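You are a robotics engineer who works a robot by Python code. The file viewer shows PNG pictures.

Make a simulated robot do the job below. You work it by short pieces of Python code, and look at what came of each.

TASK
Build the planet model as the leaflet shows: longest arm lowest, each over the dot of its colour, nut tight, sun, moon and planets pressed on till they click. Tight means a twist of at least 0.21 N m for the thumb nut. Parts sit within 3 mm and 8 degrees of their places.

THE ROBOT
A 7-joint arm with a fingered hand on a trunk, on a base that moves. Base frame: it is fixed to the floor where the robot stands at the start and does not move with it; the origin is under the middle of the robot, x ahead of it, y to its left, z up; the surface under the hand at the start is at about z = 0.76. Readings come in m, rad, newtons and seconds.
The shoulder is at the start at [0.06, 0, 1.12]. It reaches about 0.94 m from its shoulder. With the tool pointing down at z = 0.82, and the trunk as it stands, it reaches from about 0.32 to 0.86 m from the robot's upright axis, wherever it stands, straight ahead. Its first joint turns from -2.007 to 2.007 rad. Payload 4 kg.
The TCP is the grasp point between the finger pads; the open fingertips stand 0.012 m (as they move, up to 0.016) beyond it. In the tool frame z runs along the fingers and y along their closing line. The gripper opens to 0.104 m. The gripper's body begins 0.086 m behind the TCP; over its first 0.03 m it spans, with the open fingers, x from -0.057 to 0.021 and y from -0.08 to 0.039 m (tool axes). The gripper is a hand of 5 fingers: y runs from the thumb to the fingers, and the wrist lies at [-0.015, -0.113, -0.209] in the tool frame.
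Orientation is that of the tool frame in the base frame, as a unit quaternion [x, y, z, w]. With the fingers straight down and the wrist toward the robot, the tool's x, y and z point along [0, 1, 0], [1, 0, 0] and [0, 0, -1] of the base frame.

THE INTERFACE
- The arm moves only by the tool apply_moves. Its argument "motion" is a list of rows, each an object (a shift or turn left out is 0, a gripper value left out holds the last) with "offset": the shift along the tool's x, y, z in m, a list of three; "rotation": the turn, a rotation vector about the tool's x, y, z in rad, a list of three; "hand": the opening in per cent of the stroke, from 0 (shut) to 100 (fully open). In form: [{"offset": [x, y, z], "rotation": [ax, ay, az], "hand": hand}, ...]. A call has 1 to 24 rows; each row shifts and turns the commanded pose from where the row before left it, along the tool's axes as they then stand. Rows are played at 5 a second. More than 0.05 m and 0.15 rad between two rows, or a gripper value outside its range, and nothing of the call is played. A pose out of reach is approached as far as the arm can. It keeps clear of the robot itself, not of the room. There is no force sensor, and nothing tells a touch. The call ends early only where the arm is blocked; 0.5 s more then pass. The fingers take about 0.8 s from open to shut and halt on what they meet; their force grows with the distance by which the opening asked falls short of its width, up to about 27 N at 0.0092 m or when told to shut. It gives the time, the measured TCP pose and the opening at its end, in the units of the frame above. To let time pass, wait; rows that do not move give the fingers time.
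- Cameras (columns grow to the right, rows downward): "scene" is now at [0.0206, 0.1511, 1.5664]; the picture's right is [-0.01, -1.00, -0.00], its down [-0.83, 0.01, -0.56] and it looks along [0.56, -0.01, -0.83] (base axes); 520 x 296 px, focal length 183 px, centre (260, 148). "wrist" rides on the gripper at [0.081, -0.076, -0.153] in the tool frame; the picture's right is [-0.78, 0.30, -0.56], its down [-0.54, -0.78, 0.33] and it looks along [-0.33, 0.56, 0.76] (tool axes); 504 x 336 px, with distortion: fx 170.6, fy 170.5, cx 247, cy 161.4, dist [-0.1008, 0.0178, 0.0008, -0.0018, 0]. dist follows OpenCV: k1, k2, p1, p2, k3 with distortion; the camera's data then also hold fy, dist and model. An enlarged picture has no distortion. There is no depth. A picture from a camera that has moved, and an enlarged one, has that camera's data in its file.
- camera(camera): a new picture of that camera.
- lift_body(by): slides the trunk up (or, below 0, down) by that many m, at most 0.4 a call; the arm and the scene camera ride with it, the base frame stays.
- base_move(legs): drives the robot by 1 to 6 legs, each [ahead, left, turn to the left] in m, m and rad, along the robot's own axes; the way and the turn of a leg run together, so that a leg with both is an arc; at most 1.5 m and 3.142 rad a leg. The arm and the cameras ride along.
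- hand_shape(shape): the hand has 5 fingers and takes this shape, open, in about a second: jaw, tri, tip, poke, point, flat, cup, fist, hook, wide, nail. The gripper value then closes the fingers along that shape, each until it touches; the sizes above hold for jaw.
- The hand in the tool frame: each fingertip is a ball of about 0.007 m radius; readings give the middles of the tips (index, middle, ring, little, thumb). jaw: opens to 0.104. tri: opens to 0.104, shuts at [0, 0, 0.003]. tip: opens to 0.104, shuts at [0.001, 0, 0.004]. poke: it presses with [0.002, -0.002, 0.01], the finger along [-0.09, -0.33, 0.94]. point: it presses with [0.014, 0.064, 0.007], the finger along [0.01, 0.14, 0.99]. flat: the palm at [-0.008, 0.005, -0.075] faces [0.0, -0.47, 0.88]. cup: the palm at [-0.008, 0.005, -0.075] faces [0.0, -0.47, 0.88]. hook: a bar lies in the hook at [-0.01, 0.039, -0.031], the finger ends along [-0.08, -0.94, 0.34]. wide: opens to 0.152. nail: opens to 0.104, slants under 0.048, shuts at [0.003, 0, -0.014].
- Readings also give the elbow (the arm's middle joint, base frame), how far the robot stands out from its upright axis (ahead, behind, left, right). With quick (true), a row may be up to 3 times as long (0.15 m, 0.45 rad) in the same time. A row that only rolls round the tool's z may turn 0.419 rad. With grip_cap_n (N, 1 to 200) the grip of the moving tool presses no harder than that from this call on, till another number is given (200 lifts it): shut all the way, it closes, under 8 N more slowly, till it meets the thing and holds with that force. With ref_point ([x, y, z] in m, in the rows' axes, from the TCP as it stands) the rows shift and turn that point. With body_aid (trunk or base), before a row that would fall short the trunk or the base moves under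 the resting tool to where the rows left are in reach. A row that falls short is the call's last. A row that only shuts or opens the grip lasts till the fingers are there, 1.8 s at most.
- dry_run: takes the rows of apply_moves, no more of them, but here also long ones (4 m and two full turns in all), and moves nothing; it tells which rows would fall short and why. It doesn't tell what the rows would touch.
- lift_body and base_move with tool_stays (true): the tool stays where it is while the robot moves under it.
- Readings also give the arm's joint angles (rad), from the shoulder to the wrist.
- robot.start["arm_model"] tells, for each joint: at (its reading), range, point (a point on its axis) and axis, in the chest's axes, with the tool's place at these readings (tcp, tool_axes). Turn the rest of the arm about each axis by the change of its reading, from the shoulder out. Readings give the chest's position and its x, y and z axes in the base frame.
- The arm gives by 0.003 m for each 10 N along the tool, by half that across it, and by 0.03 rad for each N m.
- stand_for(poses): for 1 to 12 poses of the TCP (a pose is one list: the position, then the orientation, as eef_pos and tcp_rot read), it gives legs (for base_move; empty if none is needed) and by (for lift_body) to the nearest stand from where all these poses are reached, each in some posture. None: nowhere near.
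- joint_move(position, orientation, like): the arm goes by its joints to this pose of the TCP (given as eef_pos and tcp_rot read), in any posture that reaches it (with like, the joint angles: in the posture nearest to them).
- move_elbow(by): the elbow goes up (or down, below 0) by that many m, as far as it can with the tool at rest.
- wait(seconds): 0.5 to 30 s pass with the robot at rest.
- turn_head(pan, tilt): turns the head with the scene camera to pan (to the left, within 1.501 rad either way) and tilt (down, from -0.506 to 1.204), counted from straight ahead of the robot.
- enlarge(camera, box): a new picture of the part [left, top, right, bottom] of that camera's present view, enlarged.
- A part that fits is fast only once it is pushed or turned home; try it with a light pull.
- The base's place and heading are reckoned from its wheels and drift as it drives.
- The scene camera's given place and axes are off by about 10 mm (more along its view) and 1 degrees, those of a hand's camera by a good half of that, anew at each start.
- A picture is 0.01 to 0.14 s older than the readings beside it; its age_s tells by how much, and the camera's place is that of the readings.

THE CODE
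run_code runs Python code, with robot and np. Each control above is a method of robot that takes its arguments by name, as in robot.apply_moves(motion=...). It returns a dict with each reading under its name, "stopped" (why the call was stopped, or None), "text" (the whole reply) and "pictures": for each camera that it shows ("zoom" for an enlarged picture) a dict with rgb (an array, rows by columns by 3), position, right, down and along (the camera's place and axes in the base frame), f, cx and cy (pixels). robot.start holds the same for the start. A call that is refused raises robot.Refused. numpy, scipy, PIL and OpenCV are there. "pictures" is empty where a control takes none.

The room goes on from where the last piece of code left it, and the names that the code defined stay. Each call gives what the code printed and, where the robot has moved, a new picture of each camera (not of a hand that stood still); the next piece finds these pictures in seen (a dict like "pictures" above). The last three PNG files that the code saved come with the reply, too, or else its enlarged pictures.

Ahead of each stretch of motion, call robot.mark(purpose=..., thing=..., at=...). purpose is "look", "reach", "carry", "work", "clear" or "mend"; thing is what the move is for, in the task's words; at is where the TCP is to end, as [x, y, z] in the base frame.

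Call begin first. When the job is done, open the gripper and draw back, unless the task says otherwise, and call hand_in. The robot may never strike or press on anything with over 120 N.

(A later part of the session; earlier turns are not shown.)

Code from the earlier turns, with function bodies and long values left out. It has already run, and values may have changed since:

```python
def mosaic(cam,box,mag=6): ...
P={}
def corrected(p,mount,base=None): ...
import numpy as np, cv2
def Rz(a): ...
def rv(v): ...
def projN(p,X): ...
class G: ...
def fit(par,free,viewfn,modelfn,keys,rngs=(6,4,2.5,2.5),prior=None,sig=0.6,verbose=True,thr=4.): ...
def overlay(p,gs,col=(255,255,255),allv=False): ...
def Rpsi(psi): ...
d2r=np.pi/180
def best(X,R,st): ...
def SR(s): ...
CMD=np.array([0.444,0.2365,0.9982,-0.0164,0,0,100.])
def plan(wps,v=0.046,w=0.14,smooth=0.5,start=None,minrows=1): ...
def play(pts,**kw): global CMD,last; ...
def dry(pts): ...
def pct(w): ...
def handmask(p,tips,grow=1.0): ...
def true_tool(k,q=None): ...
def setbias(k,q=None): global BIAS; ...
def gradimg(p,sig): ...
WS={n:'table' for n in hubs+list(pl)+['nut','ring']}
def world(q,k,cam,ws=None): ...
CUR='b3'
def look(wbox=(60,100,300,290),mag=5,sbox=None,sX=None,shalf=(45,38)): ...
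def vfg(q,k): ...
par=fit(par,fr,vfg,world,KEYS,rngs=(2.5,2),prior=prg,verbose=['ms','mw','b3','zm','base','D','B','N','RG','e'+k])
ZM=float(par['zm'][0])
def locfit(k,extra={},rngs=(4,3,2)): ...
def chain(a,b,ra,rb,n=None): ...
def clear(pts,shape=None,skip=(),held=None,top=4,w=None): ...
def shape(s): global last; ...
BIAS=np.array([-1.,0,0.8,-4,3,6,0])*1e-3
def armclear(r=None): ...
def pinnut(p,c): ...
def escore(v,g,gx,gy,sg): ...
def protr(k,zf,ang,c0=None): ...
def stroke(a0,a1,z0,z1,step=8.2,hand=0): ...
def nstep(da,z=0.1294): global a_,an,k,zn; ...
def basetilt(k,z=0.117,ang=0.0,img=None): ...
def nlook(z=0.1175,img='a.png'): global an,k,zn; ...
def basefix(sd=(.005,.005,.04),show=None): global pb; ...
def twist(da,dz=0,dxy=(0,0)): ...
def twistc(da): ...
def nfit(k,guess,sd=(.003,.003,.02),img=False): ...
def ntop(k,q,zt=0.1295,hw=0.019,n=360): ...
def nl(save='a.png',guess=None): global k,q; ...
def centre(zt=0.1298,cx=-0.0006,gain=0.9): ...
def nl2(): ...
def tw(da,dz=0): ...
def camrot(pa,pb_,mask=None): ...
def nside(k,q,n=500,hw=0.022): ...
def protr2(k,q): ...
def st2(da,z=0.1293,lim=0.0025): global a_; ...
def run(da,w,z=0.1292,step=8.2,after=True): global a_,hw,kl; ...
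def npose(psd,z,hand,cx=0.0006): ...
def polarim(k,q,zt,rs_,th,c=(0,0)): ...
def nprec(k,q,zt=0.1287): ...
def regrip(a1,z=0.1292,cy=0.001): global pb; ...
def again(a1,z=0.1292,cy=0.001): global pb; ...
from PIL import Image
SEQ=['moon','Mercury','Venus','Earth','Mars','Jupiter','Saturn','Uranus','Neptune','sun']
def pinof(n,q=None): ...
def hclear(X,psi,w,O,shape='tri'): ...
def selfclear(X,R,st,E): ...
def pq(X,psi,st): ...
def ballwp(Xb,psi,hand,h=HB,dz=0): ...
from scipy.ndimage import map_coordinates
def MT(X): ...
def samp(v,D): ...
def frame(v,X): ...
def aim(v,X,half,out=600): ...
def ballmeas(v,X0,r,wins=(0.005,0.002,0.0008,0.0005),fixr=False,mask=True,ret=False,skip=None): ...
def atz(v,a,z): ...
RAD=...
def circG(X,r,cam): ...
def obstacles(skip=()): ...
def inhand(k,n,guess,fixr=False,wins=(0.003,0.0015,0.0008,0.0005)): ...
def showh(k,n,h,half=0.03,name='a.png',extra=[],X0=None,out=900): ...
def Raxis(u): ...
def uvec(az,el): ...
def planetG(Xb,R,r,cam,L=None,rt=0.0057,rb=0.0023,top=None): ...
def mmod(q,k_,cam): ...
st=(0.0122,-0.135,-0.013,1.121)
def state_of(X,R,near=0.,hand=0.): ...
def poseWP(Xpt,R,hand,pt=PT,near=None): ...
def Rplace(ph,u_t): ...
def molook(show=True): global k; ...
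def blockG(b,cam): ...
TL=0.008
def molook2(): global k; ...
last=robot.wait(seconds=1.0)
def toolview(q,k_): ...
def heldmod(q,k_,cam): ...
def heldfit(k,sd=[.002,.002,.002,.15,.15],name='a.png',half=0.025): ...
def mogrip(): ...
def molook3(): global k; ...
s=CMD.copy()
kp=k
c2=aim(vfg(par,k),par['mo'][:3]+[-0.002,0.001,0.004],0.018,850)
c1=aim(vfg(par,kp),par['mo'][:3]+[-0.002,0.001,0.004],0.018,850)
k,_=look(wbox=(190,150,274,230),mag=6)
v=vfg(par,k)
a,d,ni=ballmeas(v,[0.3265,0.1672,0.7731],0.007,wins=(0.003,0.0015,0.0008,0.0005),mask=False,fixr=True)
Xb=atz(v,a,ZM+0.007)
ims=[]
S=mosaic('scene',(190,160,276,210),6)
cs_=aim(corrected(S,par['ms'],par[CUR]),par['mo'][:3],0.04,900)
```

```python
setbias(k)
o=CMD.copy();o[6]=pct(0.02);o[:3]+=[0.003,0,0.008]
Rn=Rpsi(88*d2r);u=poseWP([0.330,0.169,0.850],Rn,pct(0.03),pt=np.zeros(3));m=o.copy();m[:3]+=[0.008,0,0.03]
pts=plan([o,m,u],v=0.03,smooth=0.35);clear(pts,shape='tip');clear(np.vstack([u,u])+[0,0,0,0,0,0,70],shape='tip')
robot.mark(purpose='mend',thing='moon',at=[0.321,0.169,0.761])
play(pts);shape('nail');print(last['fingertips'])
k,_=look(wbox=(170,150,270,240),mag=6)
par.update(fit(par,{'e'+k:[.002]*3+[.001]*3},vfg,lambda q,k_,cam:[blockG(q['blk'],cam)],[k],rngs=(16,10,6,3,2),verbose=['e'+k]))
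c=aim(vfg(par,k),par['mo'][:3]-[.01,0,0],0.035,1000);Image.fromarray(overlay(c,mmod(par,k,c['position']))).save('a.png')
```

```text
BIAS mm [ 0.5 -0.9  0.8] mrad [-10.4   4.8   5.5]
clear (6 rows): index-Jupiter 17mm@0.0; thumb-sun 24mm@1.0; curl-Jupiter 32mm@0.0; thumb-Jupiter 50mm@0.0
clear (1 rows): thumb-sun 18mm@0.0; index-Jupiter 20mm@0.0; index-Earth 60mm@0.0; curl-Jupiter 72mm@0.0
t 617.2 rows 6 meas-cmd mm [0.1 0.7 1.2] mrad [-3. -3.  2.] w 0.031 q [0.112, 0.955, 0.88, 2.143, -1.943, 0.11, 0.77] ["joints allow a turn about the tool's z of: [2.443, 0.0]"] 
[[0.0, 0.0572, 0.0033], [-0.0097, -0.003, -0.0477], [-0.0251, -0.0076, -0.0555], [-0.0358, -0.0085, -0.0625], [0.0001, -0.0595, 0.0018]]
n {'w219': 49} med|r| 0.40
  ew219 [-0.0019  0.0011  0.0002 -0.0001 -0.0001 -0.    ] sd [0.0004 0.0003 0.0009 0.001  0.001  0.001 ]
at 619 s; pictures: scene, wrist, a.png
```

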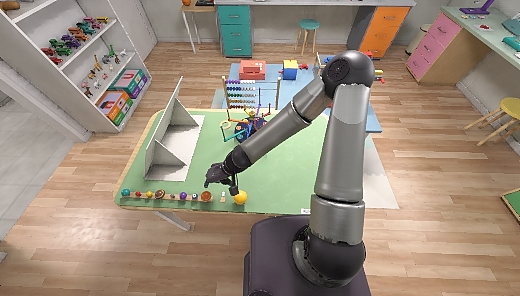

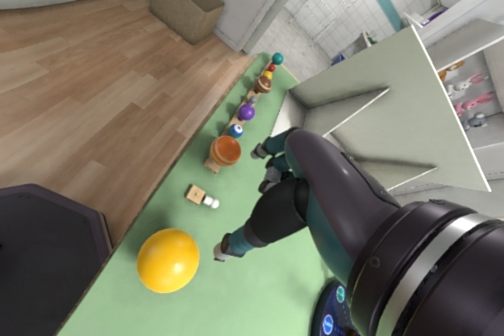

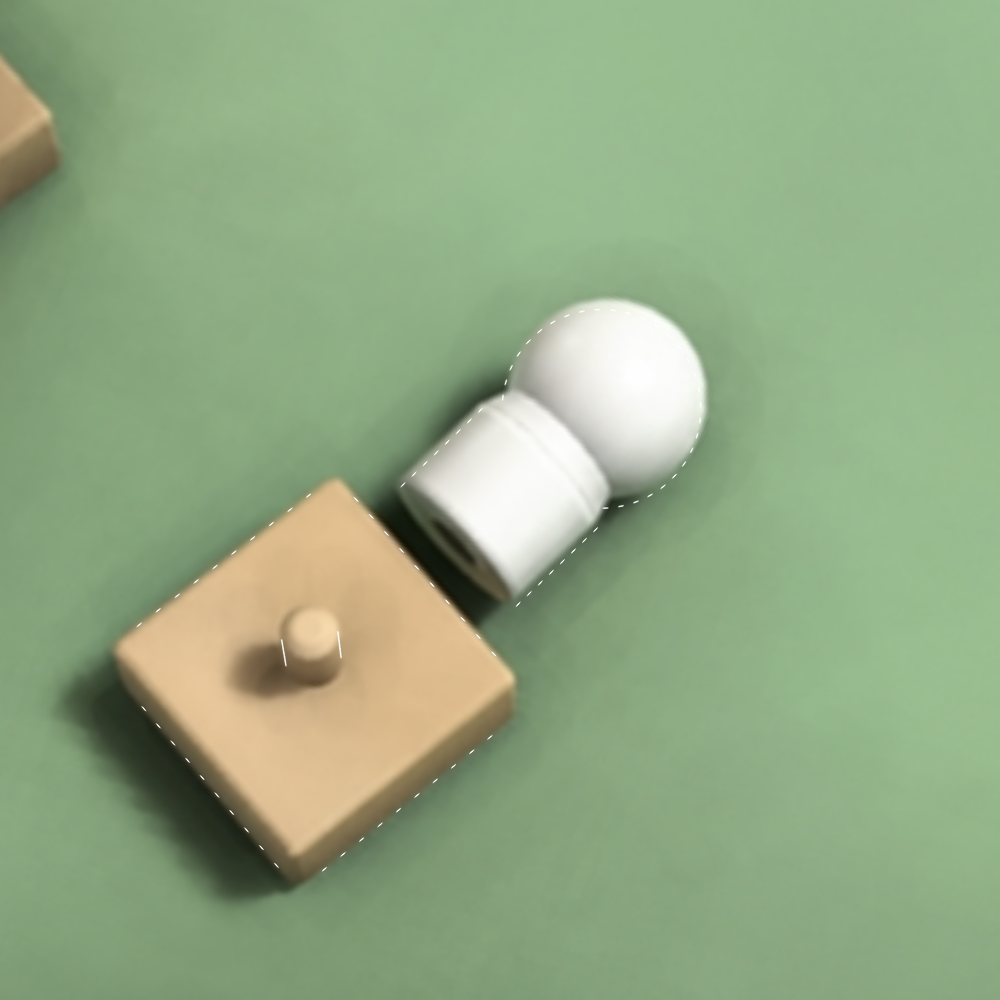

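```python
par.update(fit(par,{'mo':[.002,.002,.00001,.1,.1]},vfg,mmod,[k],rngs=(6,4,3,2),verbose=['mo']))
HR=0.016
for n_ in SEQ[1:-1]: par[n_][2]=ZM+RAD[n_]+HR
n='Mercury'
def gripgeo(n):
    "tips' depth under the ball's middle at the pick, opening to command, ball's place in the tool frame when carried"
    r=RAD[n];d=r+0.007
    return d
HBn=np.array([0.0003,0.001,-0.001])
for psd in(-30,-20,-10,0,10,20):
    g=ballwp(par[n],psd*d2r,pct(0.030),h=HBn);print(psd,end=' ');clear(np.vstack([g,g]),shape='tri',skip=(n,),top=3)
for psd in(-45,-30,-15,0,15):
    g=ballwp(pinof(n)+[0,0,0.016],psd*d2r,pct(0.026),h=[0,0.001,-0.004]);print(psd,end=' ');clear(np.vstack([g,g]),shape='tri',skip=(n,'grey'),top=3)
```

```text
n {'w219': 94} med|r| 0.39
  mo [ 0.3287  0.1689  0.7731  3.0774 -0.2881] sd [0.0001 0.0001 0.     0.0292 0.0889]
-30 clear (1 rows): curl-Neptune 11mm@0.0; index-Neptune 13mm@0.0; thumb-Saturn 15mm@0.0
-20 clear (1 rows): curl-Neptune 10mm@0.0; index-Neptune 18mm@0.0; thumb-Saturn 20mm@0.0
-10 clear (1 rows): curl-Neptune 9mm@0.0; index-Saturn 21mm@0.0; index-Neptune 23mm@0.0
0 clear (1 rows): curl-Neptune 9mm@0.0; index-Saturn 17mm@0.0; index-Neptune 27mm@0.0
10 clear (1 rows): curl-Neptune 11mm@0.0; index-Saturn 12mm@0.0; thumb-Neptune 27mm@0.0
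20 clear (1 rows): index-Saturn 7mm@0.0; curl-Neptune 15mm@0.0; thumb-Neptune 22mm@0.0
-45 clear (1 rows): thumb-nut 26mm@0.0; thumb-post 32mm@0.0; index-nut 39mm@0.0
-30 clear (1 rows): thumb-nut 31mm@0.0; index-nut 34mm@0.0; thumb-post 38mm@0.0
-15 clear (1 rows): index-nut 29mm@0.0; index-post 36mm@0.0; thumb-nut 36mm@0.0
0 clear (1 rows): index-nut 24mm@0.0; index-post 31mm@0.0; index-yellow 39mm@0.0
15 clear (1 rows): index-nut 19mm@0.0; index-post 25mm@0.0; index-yellow 35mm@0.0
at 619 s; pictures: none, as the robot has not moved
```

```python
BIAS[:]=[0,0,0.0005,0,0,0,0];ps=-20*d2r;op=pct(0.030)
hv=ballwp(par[n],ps,op,h=HBn,dz=0.027);a=hv.copy();a[2]=0.885;a[1]-=0.01;b=CMD.copy();b[2]=0.885;b[6]=70;b[1]+=0.02
c0=CMD.copy();pts=plan([b,a,hv],smooth=0.45);print(len(pts));clear(pts,shape='tri');dry(pts)
```

```text
18
clear (17 rows): index-Jupiter 15mm@0.0; index-Mercury 16mm@17.0; thumb-Mercury 17mm@17.0; thumb-sun 18mm@0.0
dry: every row is in reach
fingertips at the last pose, as now bent (base frame): [[0.372, 0.365, 0.814], [0.311, 0.378, 0.863], [0.302, 0.364, 0.871], [0.297, 0.354, 0.878], [0.261, 0.406, 0.814]]
at 622 s; pictures: scene, wrist
```

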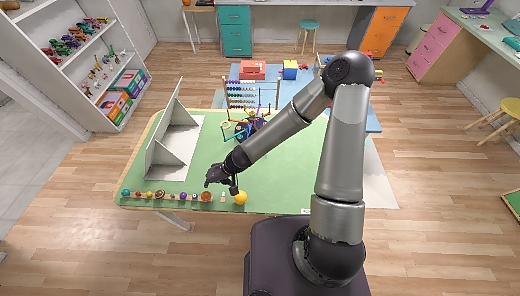

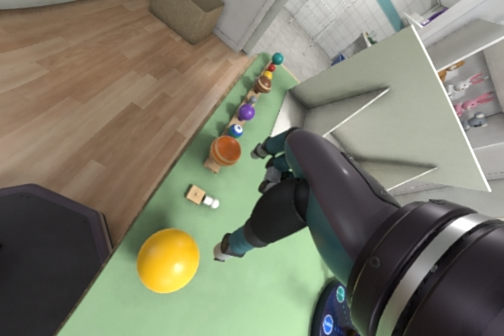

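```python
robot.mark(purpose='reach',thing='Mercury',at=[0.316,0.384,0.789])
shape('tri');play(pts);armclear();print(last['fingertips'])
def rackG(b,cam):
    "b: a point on the rack's middle line (x,y,mat z), heading, width, height"
    g=G(Rz(b[3]),np.array(b[:3]),cam);a=b[4]/2;H=b[5];g.box([0,0,H/2],[b[4]*0.98,0.42,H*0.98]);cl=Rz(b[3]).T@(cam-b[:3])
    for sx in(-1,1): z=0 if cl[0]*sx>a else H;g.seg([sx*a,-0.2,z],[sx*a,0.2,z],n=120,m=0.01)
    return g
def seeball(k,n,name='a.png',half=0.05):
    v=vfg(par,k);X,R=true_tool(k);a,d,ni=ballmeas(v,par[n][:3],RAD[n]);Xs=v['position']+a*d;Xh=atz(v,a,par[n][2])
    print(n,ni,'by size',np.round(Xs,4),'by height',np.round(Xh,4),'in tool',np.round(R.T@(Xs-X)*1e3,1),np.round(R.T@(Xh-X)*1e3,1))
    c=aim(v,Xh,half,1000);Image.fromarray(overlay(c,[planetG(Xh,np.eye(3),RAD[n],c['position'],rt=0.0059)])).save(name);return Xs,Xh
k,_=look(wbox=(130,110,290,260),mag=6);Xs,Xh=seeball(k,n,half=0.07)
```

```text
t 626.8 rows 17 meas-cmd mm [ 4.5  1.1 -1.8] mrad [-9. -0.  7.] w 0.0305 q [-0.805, 1.422, 1.054, 1.237, -1.705, 1.593, 2.379] ["joints allow a turn about the tool's z of: [1.222, -1.745]"] 
arm clear leaflet 114 mm swivel right 60 deg
[[0.0087, 0.0224, 0.0037], [-0.0088, 0.0221, 0.0045], [-0.0257, -0.0076, -0.0555], [-0.0358, -0.0085, -0.0625], [0.0001, -0.0223, 0.0036]]
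Mercury 99 by size [0.3162 0.3801 0.7869] by height [0.3155 0.3819 0.7901] in tool [-3.1  1.6 27.7] [-1.7  0.3 24.5]
at 627 s; pictures: scene, wrist, a.png
```

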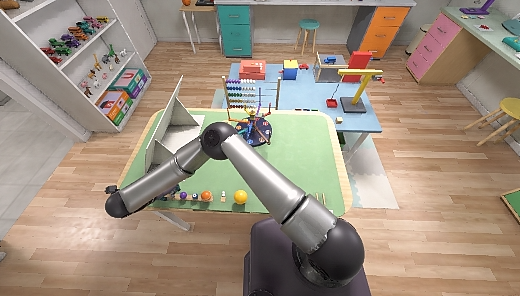

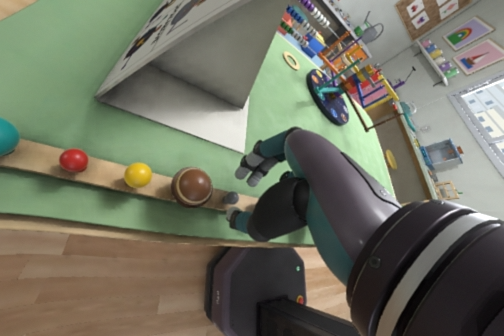

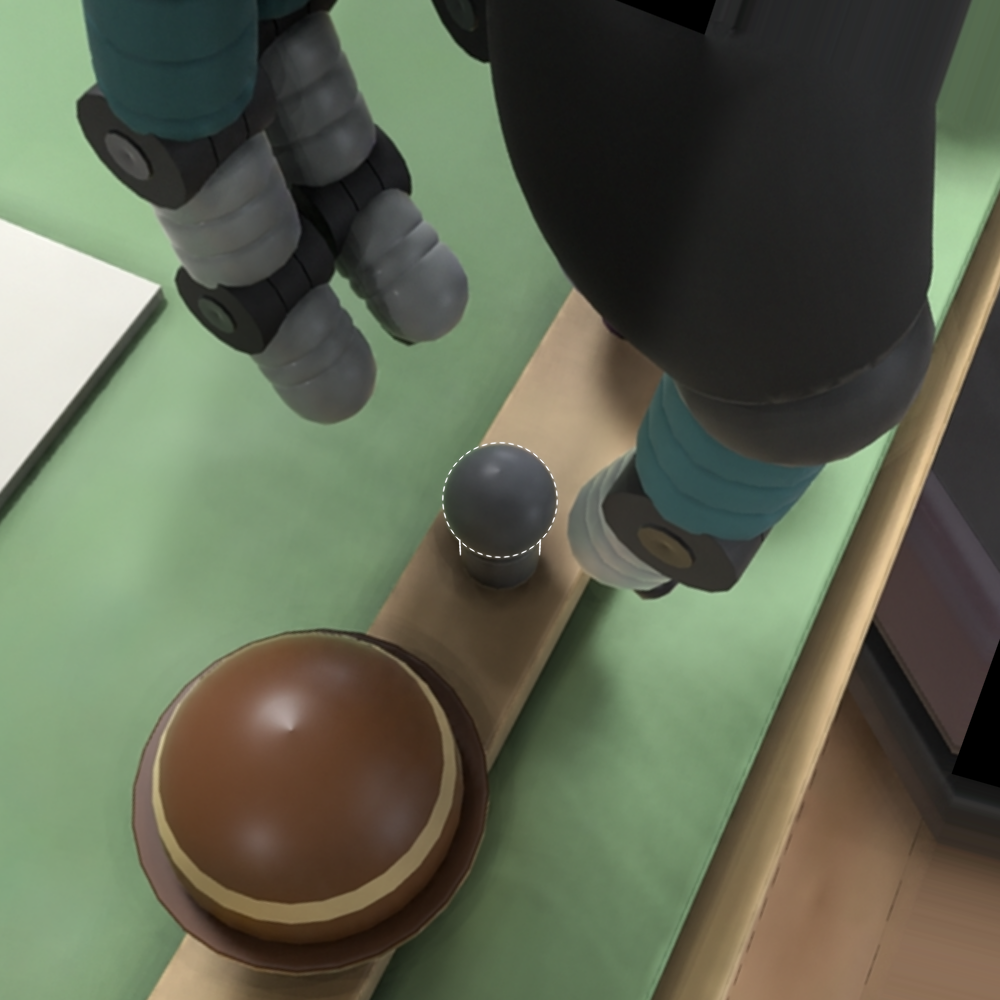

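```python
RAD['Mercury']=0.00794
def rel_move(d,hand=None,**kw):
    s=CMD.copy();s[:3]+=SR(CMD)@np.array(d)
    if hand is not None: s[6]=hand
    return s
X,R=true_tool(k);ht=R.T@((Xs*0.35+Xh*0.65)-X);print(ht)
g=CMD.copy();g[:3]+=R@(ht-HBn);g[6]=pct(0.026);a=g.copy();a[2]+=0.012
play(plan([a,g],v=0.014,smooth=0.35));print(last['fingertips'])
par[n][:2]=(Xs*0.35+Xh*0.65)[:2]
k,_=look(wbox=(190,150,274,230),mag=6);Xs,Xh=seeball(k,n,half=0.03)
```

```text
[-0.0022  0.0007  0.0256]
t 628.0 rows 3 meas-cmd mm [ 2.4  1.4 -0.8] mrad [-6. -1.  4.] w 0.0274 q [-0.822, 1.461, 1.021, 1.22, -1.721, 1.559, 2.4] ["joints allow a turn about the tool's z of: [1.222, -1.745]"] 
[[0.0092, 0.0201, 0.004], [-0.0088, 0.02, 0.0039], [-0.0239, -0.0062, -0.0554], [-0.0358, -0.0085, -0.0625], [0.0, -0.0194, 0.003]]
Mercury 89 by size [0.3164 0.3843 0.7909] by height [0.3167 0.3838 0.7901] in tool [ 0.6  1.2 -3.7] [ 0.2  1.6 -2.9]
at 628 s; pictures: scene, wrist, a.png
```

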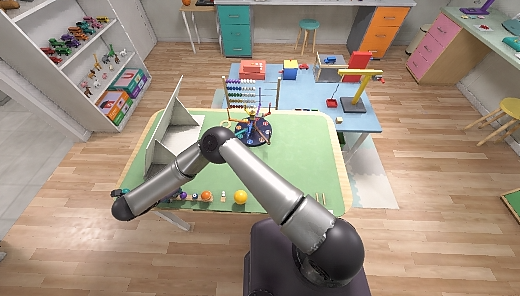

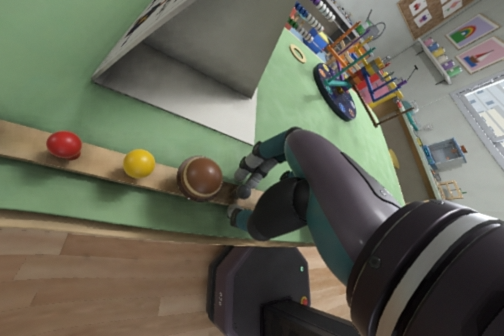

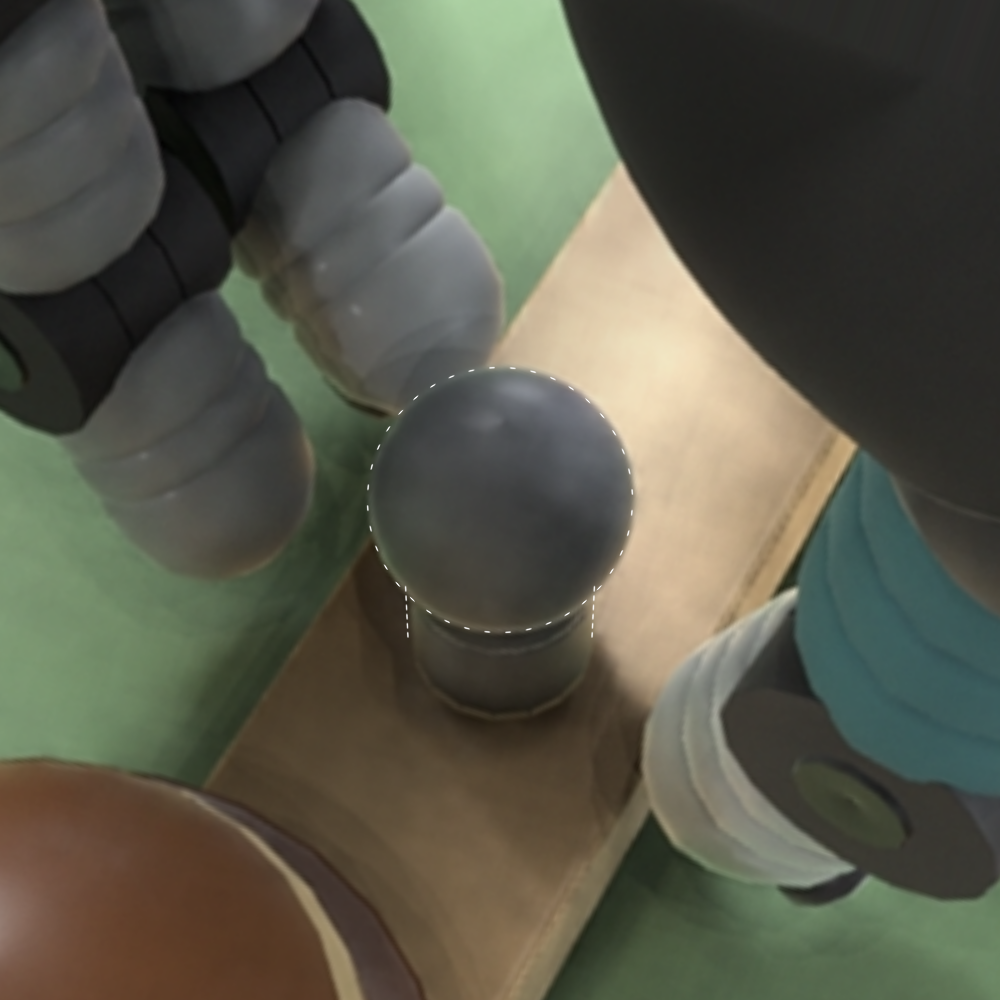

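```python
s1=rel_move([0.0001,0.0001,-0.0018],pct(0.019));s2=s1.copy();s2[6]=pct(0.013);s3=s1.copy();s3[6]=pct(0.0072)
play(np.vstack([CMD,s1,s2,s3,s3]));print(last['fingertips'])
def held(n,k,guess,name='a.png',half=0.025,fixr=False):
    v=toolview(par,k);a,d,ni=ballmeas(v,np.array(guess[:3]),RAD[n],wins=(0.004,0.0015,0.0008,0.0005),mask=False,fixr=fixr);h=v['position']+a*d;print('held',n,ni,np.round(h*1e3,1))
    X,R=true_tool(k);vw=vfg(par,k);c=aim(vw,X+R@h-[0,0,.006],half,900);c['rgb']=np.clip((c['rgb']/255)**0.75*255*1.15,0,255).astype(np.uint8)
    g=G(R@np.diag([1,-1,-1.]),X+R@h,c['position']);g.circ([0,0,-RAD[n]-TL],0.0059,n=30)
    Image.fromarray(np.hstack([c['rgb'],overlay(c,[planetG(X+R@h,R@np.diag([1,-1,-1.]),RAD[n],c['position'],rt=0.0059),g],allv=True)])).save(name);return h
k,_=look(wbox=(190,160,274,216),mag=6);h=held(n,k,[0,0.001,-0.003])
```

```text
t 629.9 rows 4 meas-cmd mm [ 2.4  2.2 -1.1] mrad [-6. -1.  4.] w 0.0096 q [-0.82, 1.457, 1.023, 1.223, -1.717, 1.56, 2.4] ["joints allow a turn about the tool's z of: [1.222, -1.745]"] 
[[0.0081, 0.0086, 0.003], [-0.0088, 0.0096, 0.0031], [-0.0252, -0.0072, -0.059], [-0.036, -0.0082, -0.0653], [0.0007, -0.0089, 0.0022]]
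held Mercury 74 [-2.2  4.1 -3. ]
at 630 s; pictures: scene, wrist, a.png
```

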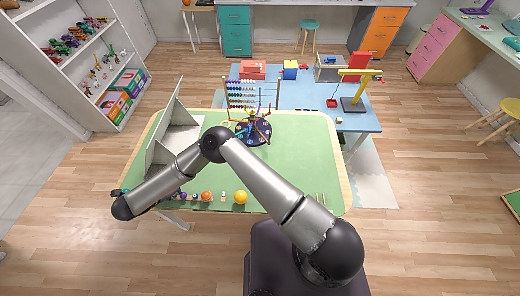

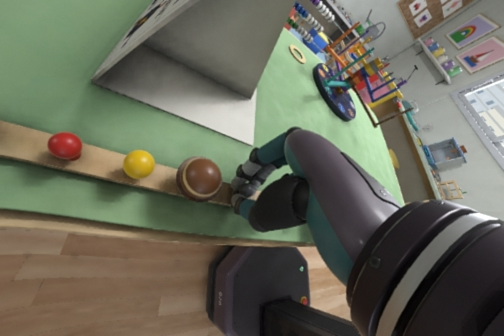

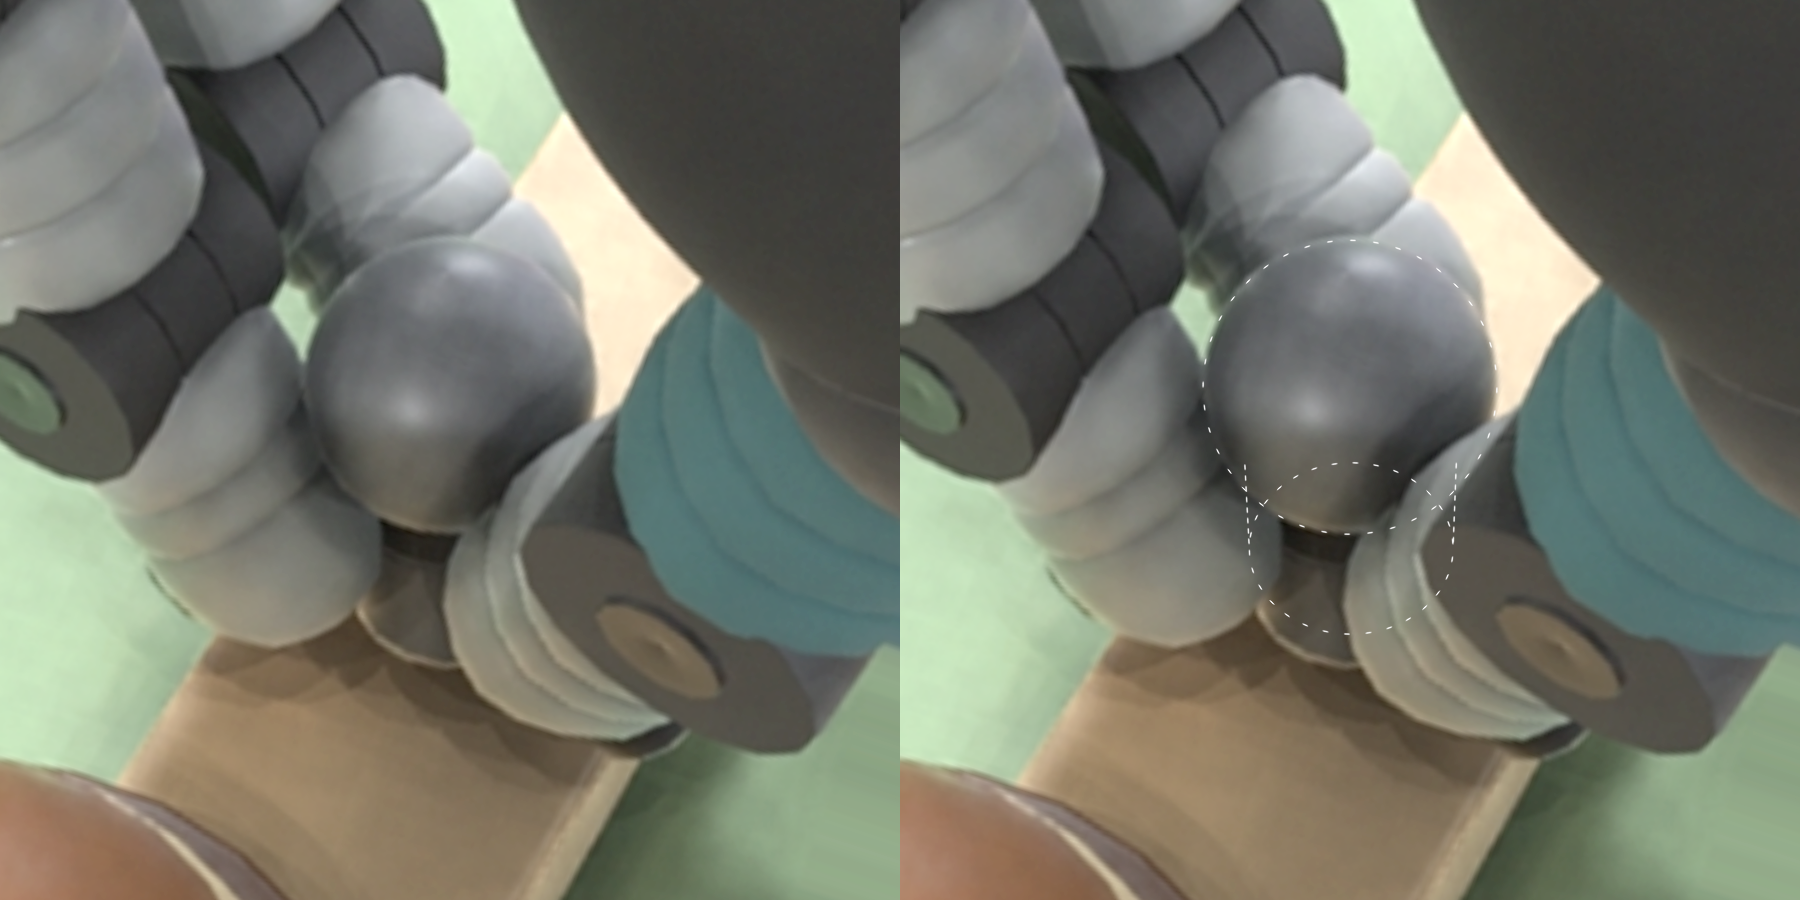

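```python
u=CMD.copy();u[2]+=0.035
robot.mark(purpose='carry',thing='Mercury',at=[float(x) for x in pinof(n)+[0,0,0.008]])
play(plan([u],v=0.012,smooth=0.35));print(last['fingertips'])
k,_=look(wbox=(190,160,274,216),mag=6);h=held(n,k,[0.0005,0.0015,-0.008],fixr=True)
```

```text
t 632.0 rows 4 meas-cmd mm [3.4 1.2 0.9] mrad [-6. -1.  4.] w 0.0064 q [-0.798, 1.4, 1.061, 1.26, -1.693, 1.604, 2.381] ["joints allow a turn about the tool's z of: [1.222, -1.745]"] 
[[0.0092, 0.0104, 0.004], [-0.0081, 0.0099, 0.0036], [-0.0251, -0.0069, -0.0576], [-0.0364, -0.0081, -0.0631], [-0.0005, -0.0098, 0.0029]]
held Mercury 83 [-0.7  3.  -1.5]
at 632 s; pictures: scene, wrist, a.png
```

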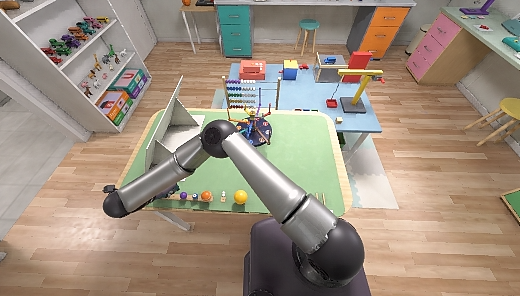

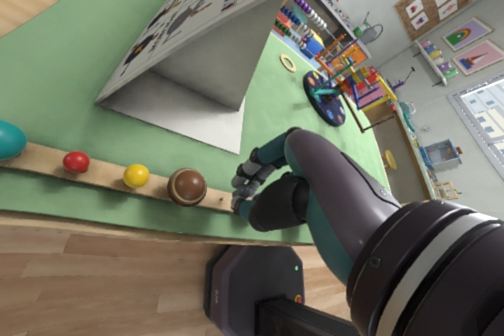

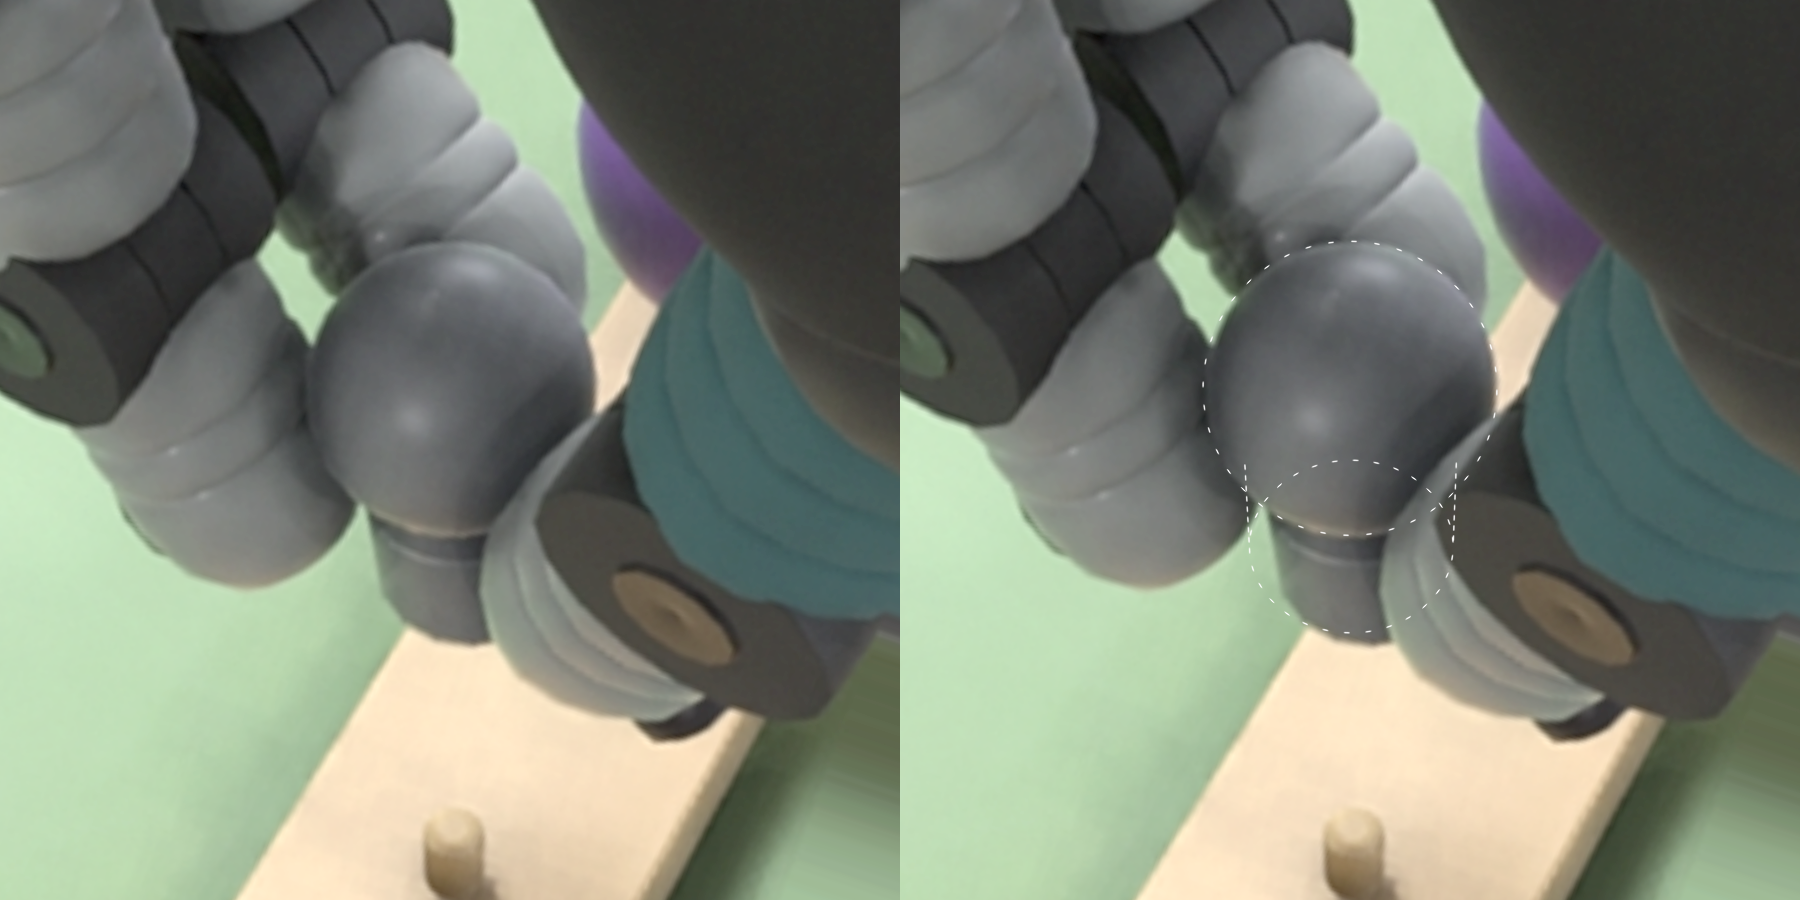

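```python
RT=0.0057
def fingocc(tips):
    "spheres (tool frame) of index and thumb that can hide a held planet"
    t=np.array(tips);i,th=t[0],t[4]
    return np.vstack([chain(i,i+[0.001,0.013,-0.013],.0072,.0085),chain(th,th+[0,-0.010,-0.016],.0074,.0115),chain(th+[0,-0.010,-0.016],[-0.002,-0.04,-0.055],.0115,.016)])
def unhid(cam,X,S):
    D=X-cam;L=np.linalg.norm(D,axis=1);D=D/L[:,None];C=S[:,:3]-cam;t=D@C.T;d2=(C**2).sum(1)[None]-t**2
    return ~((d2<S[None,:,3]**2)&(t<L[:,None])).any(1)
def tubepts(h,u,r,cam,rt=None):
    "outline points and tangents of the socket: two sides and the near half of the foot's rim"
    rt=rt or RT;L=r+TL;w=h+u*L-cam;e1=np.cross(w,u);e1/=np.linalg.norm(e1);e2=np.cross(u,e1);e2*=np.sign(e2@w)*(-1 if w@u>0 else 1)
    s=np.linspace(L-0.007,L-0.0005,8)[:,None];th=np.linspace(0.15,np.pi-0.15,22)[:,None]
    X=np.vstack([h+u*s+rt*e1,h+u*s-rt*e1,h+u*L+rt*(np.cos(th)*e1+np.sin(th)*e2)]);T=np.vstack([np.tile(u,(16,1)),-np.sin(th)*e1+np.cos(th)*e2]);return X,T
def edgesc(v,gxy,X,T):
    uv=projN(v,X);t=projN(v,X+T*1e-4)-uv;t/=np.linalg.norm(t,axis=1,keepdims=True)+1e-12;gx,gy=gxy
    a=np.stack([map_coordinates(gx[...,c],[uv[:,1]-.5,uv[:,0]-.5],order=1)*-t[:,1]+map_coordinates(gy[...,c],[uv[:,1]-.5,uv[:,0]-.5],order=1)*t[:,0] for c in range(3)],1)
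    return np.sqrt(np.minimum(25,np.linalg.norm(a,axis=1)))
def tiltfit(k,n,h,rng=0.2,u0=(0,0)):
    v=toolview(par,k);gxy=gradimg(v,0.9);S=np.vstack([fingocc(P[k]['tips']),np.r_[h[:3],RAD[n]+0.0004][None]]);c=np.array(u0,float)
    for st,m in((rng/8,8),(rng/32,5)):
        best_=None
        for a in np.arange(-m,m+1)*st+c[0]:
            for b in np.arange(-m,m+1)*st+c[1]:
                u=np.array([a,b,np.sqrt(1-a*a-b*b)]);X,T=tubepts(h[:3],u,RAD[n],v['position']);ok=unhid(v['position'],X,S)
                sc=(edgesc(v,gxy,X[ok],T[ok])-1.3).sum() if ok.any() else -9
                if best_ is None or sc>best_[0]: best_=(sc,a,b,ok.sum())
        c=np.array(best_[1:3])
    print('lean deg (tool x,y)',np.round(np.degrees(c),1),'score %.1f n %d'%(best_[0],best_[3]));return np.array([c[0],c[1],np.sqrt(1-c@c)])
def nestz(n,tips,ray,cam):
    "ball's middle on the ray: weigh the fingertips' geometry"
    t=np.array(tips)[[0,1,4]];ds=np.linspace(0.15,0.22,701);Xs=cam+ds[:,None]*ray;D=np.linalg.norm(Xs[:,None]-t[None],axis=2)-RAD[n]-0.0068
    i=np.argmin((D**2).sum(1)+1e3*(Xs[:,2]>t[:,2].mean()+0.001));return Xs[i],D[i]
def drawheld(k,n,h,u,name='a.png',half=0.022,extra=None,off=0.008):
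    X,R=true_tool(k);vw=vfg(par,k);c=aim(vw,X+R@(h+u*off),half,900);c['rgb']=np.clip((c['rgb']/255)**0.75*255*1.15,0,255).astype(np.uint8)
    I=overlay(c,[circG(X+R@h,RAD[n],c['position'])]+(extra(c['position']) if extra else []),allv=True).copy();Xp,_=tubepts(X+R@h,R@u,RAD[n],c['position'])
    for p in projN(c,Xp): cv2.circle(I,(int(p[0]),int(p[1])),2,(255,255,0),-1)
    Image.fromarray(np.hstack([c['rgb'],I])).save(name)
v=toolview(par,k);a,d,ni=ballmeas(v,h,RAD[n],wins=(0.002,0.001,0.0006,0.0005),mask=False);print('by size',np.round((v['position']+a*d)*1e3,1),ni)
h,D=nestz(n,last['fingertips'],a,v['position']);print(np.round(h*1e3,1),np.round(D*1e3,1))
u=tiltfit(k,n,h);drawheld(k,n,h,u)
```

```text
by size [-0.6  2.9 -1.7] 83
[ 0.8  1.5 -4.6] [ 0.2  0.1 -1.1]
lean deg (tool x,y) [-1.4 -6.1] score 60.5 n 18
at 632 s; pictures: a.png
```

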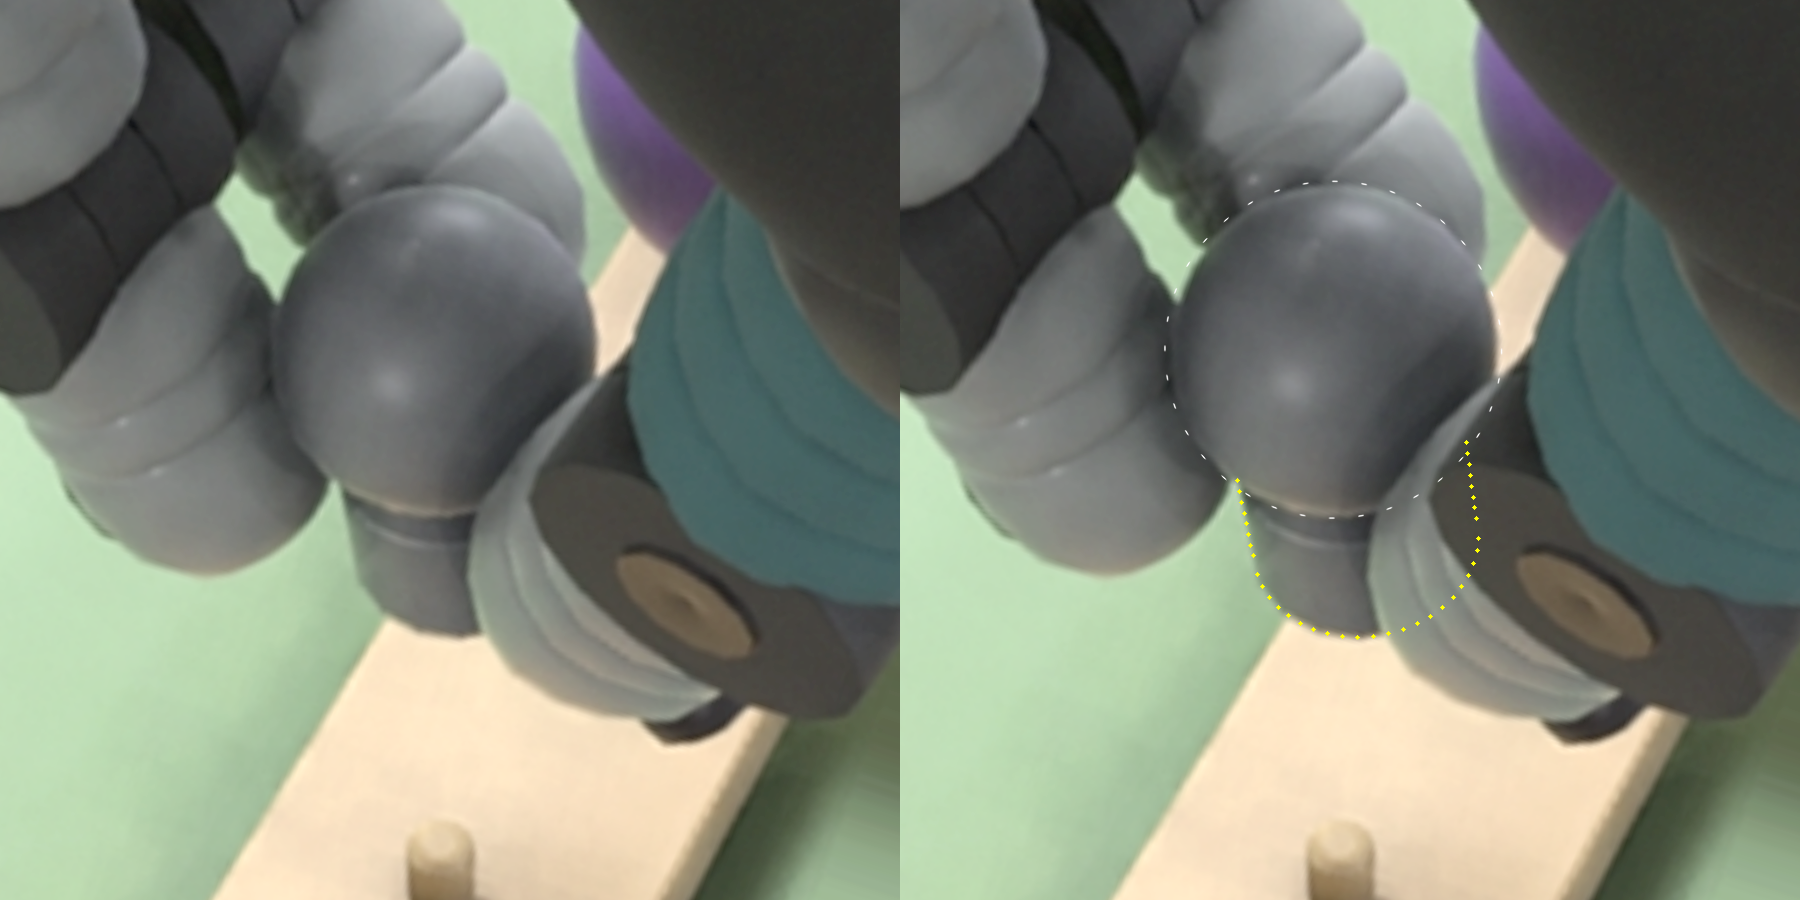

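```python
def Rup(psi,u,gain=1.0):
    R0=Rpsi(psi);w=R0@u;ax=np.cross(w,[0,0,-1.]);return rv(gain*ax/max(1e-9,np.linalg.norm(ax))*np.arcsin(np.linalg.norm(ax)))@R0
def footwp(Xf,psi,hand,gain=1.0,R=None):
    R=Rup(psi,u,gain) if R is None else R;return poseWP(Xf,R,hand,pt=h+u*(RAD[n]+TL))
def carrypath(hv,zc=0.975,via=(0.345,0.22)):
    a=CMD.copy();a[2]=0.885;b=(CMD+hv)/2;b[:3]=[via[0],min(via[1],CMD[1]),0.945];b[6]=CMD[6];c_=hv.copy();c_[2]=max(zc,hv[2]+0.02);d=hv[:2]-b[:2];c_[:2]-=0.02*d/np.linalg.norm(d)
    m=(b+c_)/2;m[2]=c_[2];return plan([a,b,m,c_,hv],smooth=0.55)
h=np.array([0.00055,0.00175,-0.0041]);WS[n]='hand';BIAS[:]=[0,0,0,-0.004,0,0,0]
hv=footwp(pinof(n)+[0,0,0.0074+0.014],ps,CMD[6],gain=0.85)
pts=carrypath(hv);print(len(pts));clear(pts,held=np.array([[*h,RAD[n]],[*(h+u*0.012),0.006]]),top=5);dry(pts);print(best(hv[:3],SR(hv),st))
```

```text
17
clear (16 rows): HELD-grey 11mm@16.0; thumb-grey 15mm@16.0; index-grey 17mm@16.0; index-Neptune 22mm@0.0; index-Saturn 23mm@0.0
dry: every row is in reach
fingertips at the last pose, as now bent (base frame): [[0.678, -0.008, 0.946], [0.672, -0.025, 0.946], [0.645, -0.033, 1.005], [0.639, -0.043, 1.01], [0.656, -0.009, 0.945]]
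(0, array([-0.33,  0.72,  0.  ,  1.6 , -1.15,  0.45,  1.64]), np.float64(1.03), (-80, 80))
at 632 s; pictures: scene, wrist
```

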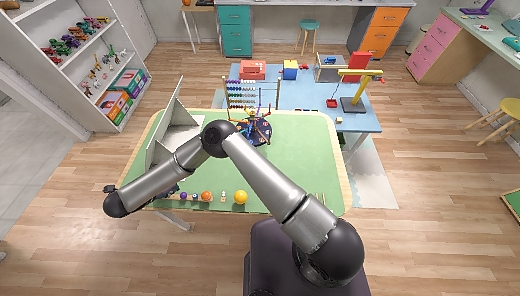

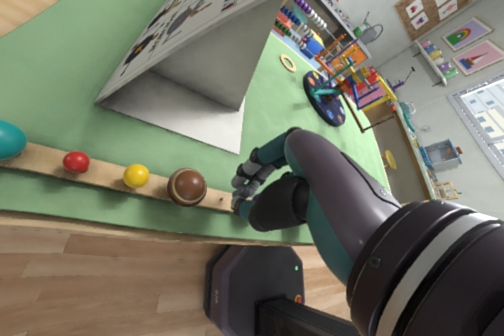

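```python
play(pts);armclear();print(last['fingertips'])
k,_=look(wbox=(110,110,290,280),mag=6)
P[k]['mask']=handmask(P[k],P[k]['tips'],1.0)
def maskheld(k,n,h,u):
    v=toolview(par,k);m=P[k]['mask'].astype(np.uint8)
    for X,r_ in[(h,RAD[n]+(0.005 if n=='Saturn' else 0.001))]+[(h+u*s,0.0068) for s in np.linspace(0,RAD[n]+TL,6)]:
        a,e1,e2=frame(v,X);th=np.arange(24)*np.pi/12;cv2.fillConvexPoly(m,np.int32(projN(v,X+r_*1.02*(np.outer(np.cos(th),e1)+np.outer(np.sin(th),e2)))),1)
    P[k]['mask']=m>0
maskheld(k,n,h,u);locfit(k);print(par['e'+k]);setbias(k)
v=vfg(par,k);Image.fromarray(overlay(v,world(par,k,v['position']))).save('b.png')
def pinG(n,cam,q=None):
    g=G(np.eye(3),pinof(n,q),cam);g.circ([0,0,0],0.0057,n=30);g.circ([0,0,0.0074],0.0012,n=12);g.cyl([0,0],0.0018,0,0.0068);return [g]
vt=toolview(par,k);a,d,ni=ballmeas(vt,h,RAD[n],wins=(0.002,0.001,0.0006,0.0005),mask=False);print('by size',np.round((vt['position']+a*d)*1e3,1),ni,np.round(atz(vt,a,h[2])*1e3,2))
h=atz(vt,a,h[2]);u=tiltfit(k,n,h);drawheld(k,n,h,u,extra=lambda cam:pinG(n,cam),off=0.02,half=0.026)
```

```text
t 636.5 rows 16 meas-cmd mm [ 2.3 -0.2  0.6] mrad [-6.  2.  3.] w 0.0064 q [0.387, 1.084, 1.141, 1.614, -1.869, 1.121, 1.716] ["joints allow a turn about the tool's z of: [2.094, -3.142]"] 
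arm clear brown 185 mm swivel right 53 deg
[[0.0092, 0.0104, 0.004], [-0.0081, 0.0099, 0.0036], [-0.0254, -0.0065, -0.0554], [-0.0364, -0.0081, -0.0631], [-0.0005, -0.0098, 0.0029]]
[-0.0018 -0.0022 -0.0023 -0.0069  0.0032  0.0071]
BIAS mm [-0.2  1.6  1.9] mrad [-16.5  -1.    2. ]
by size [-0.5  3.2 -1.4] 85 [ 0.81  1.86 -4.1 ]
lean deg (tool x,y) [-1.4 -6.1] score 66.6 n 18
at 636 s; pictures: scene, wrist, b.png, a.png
```

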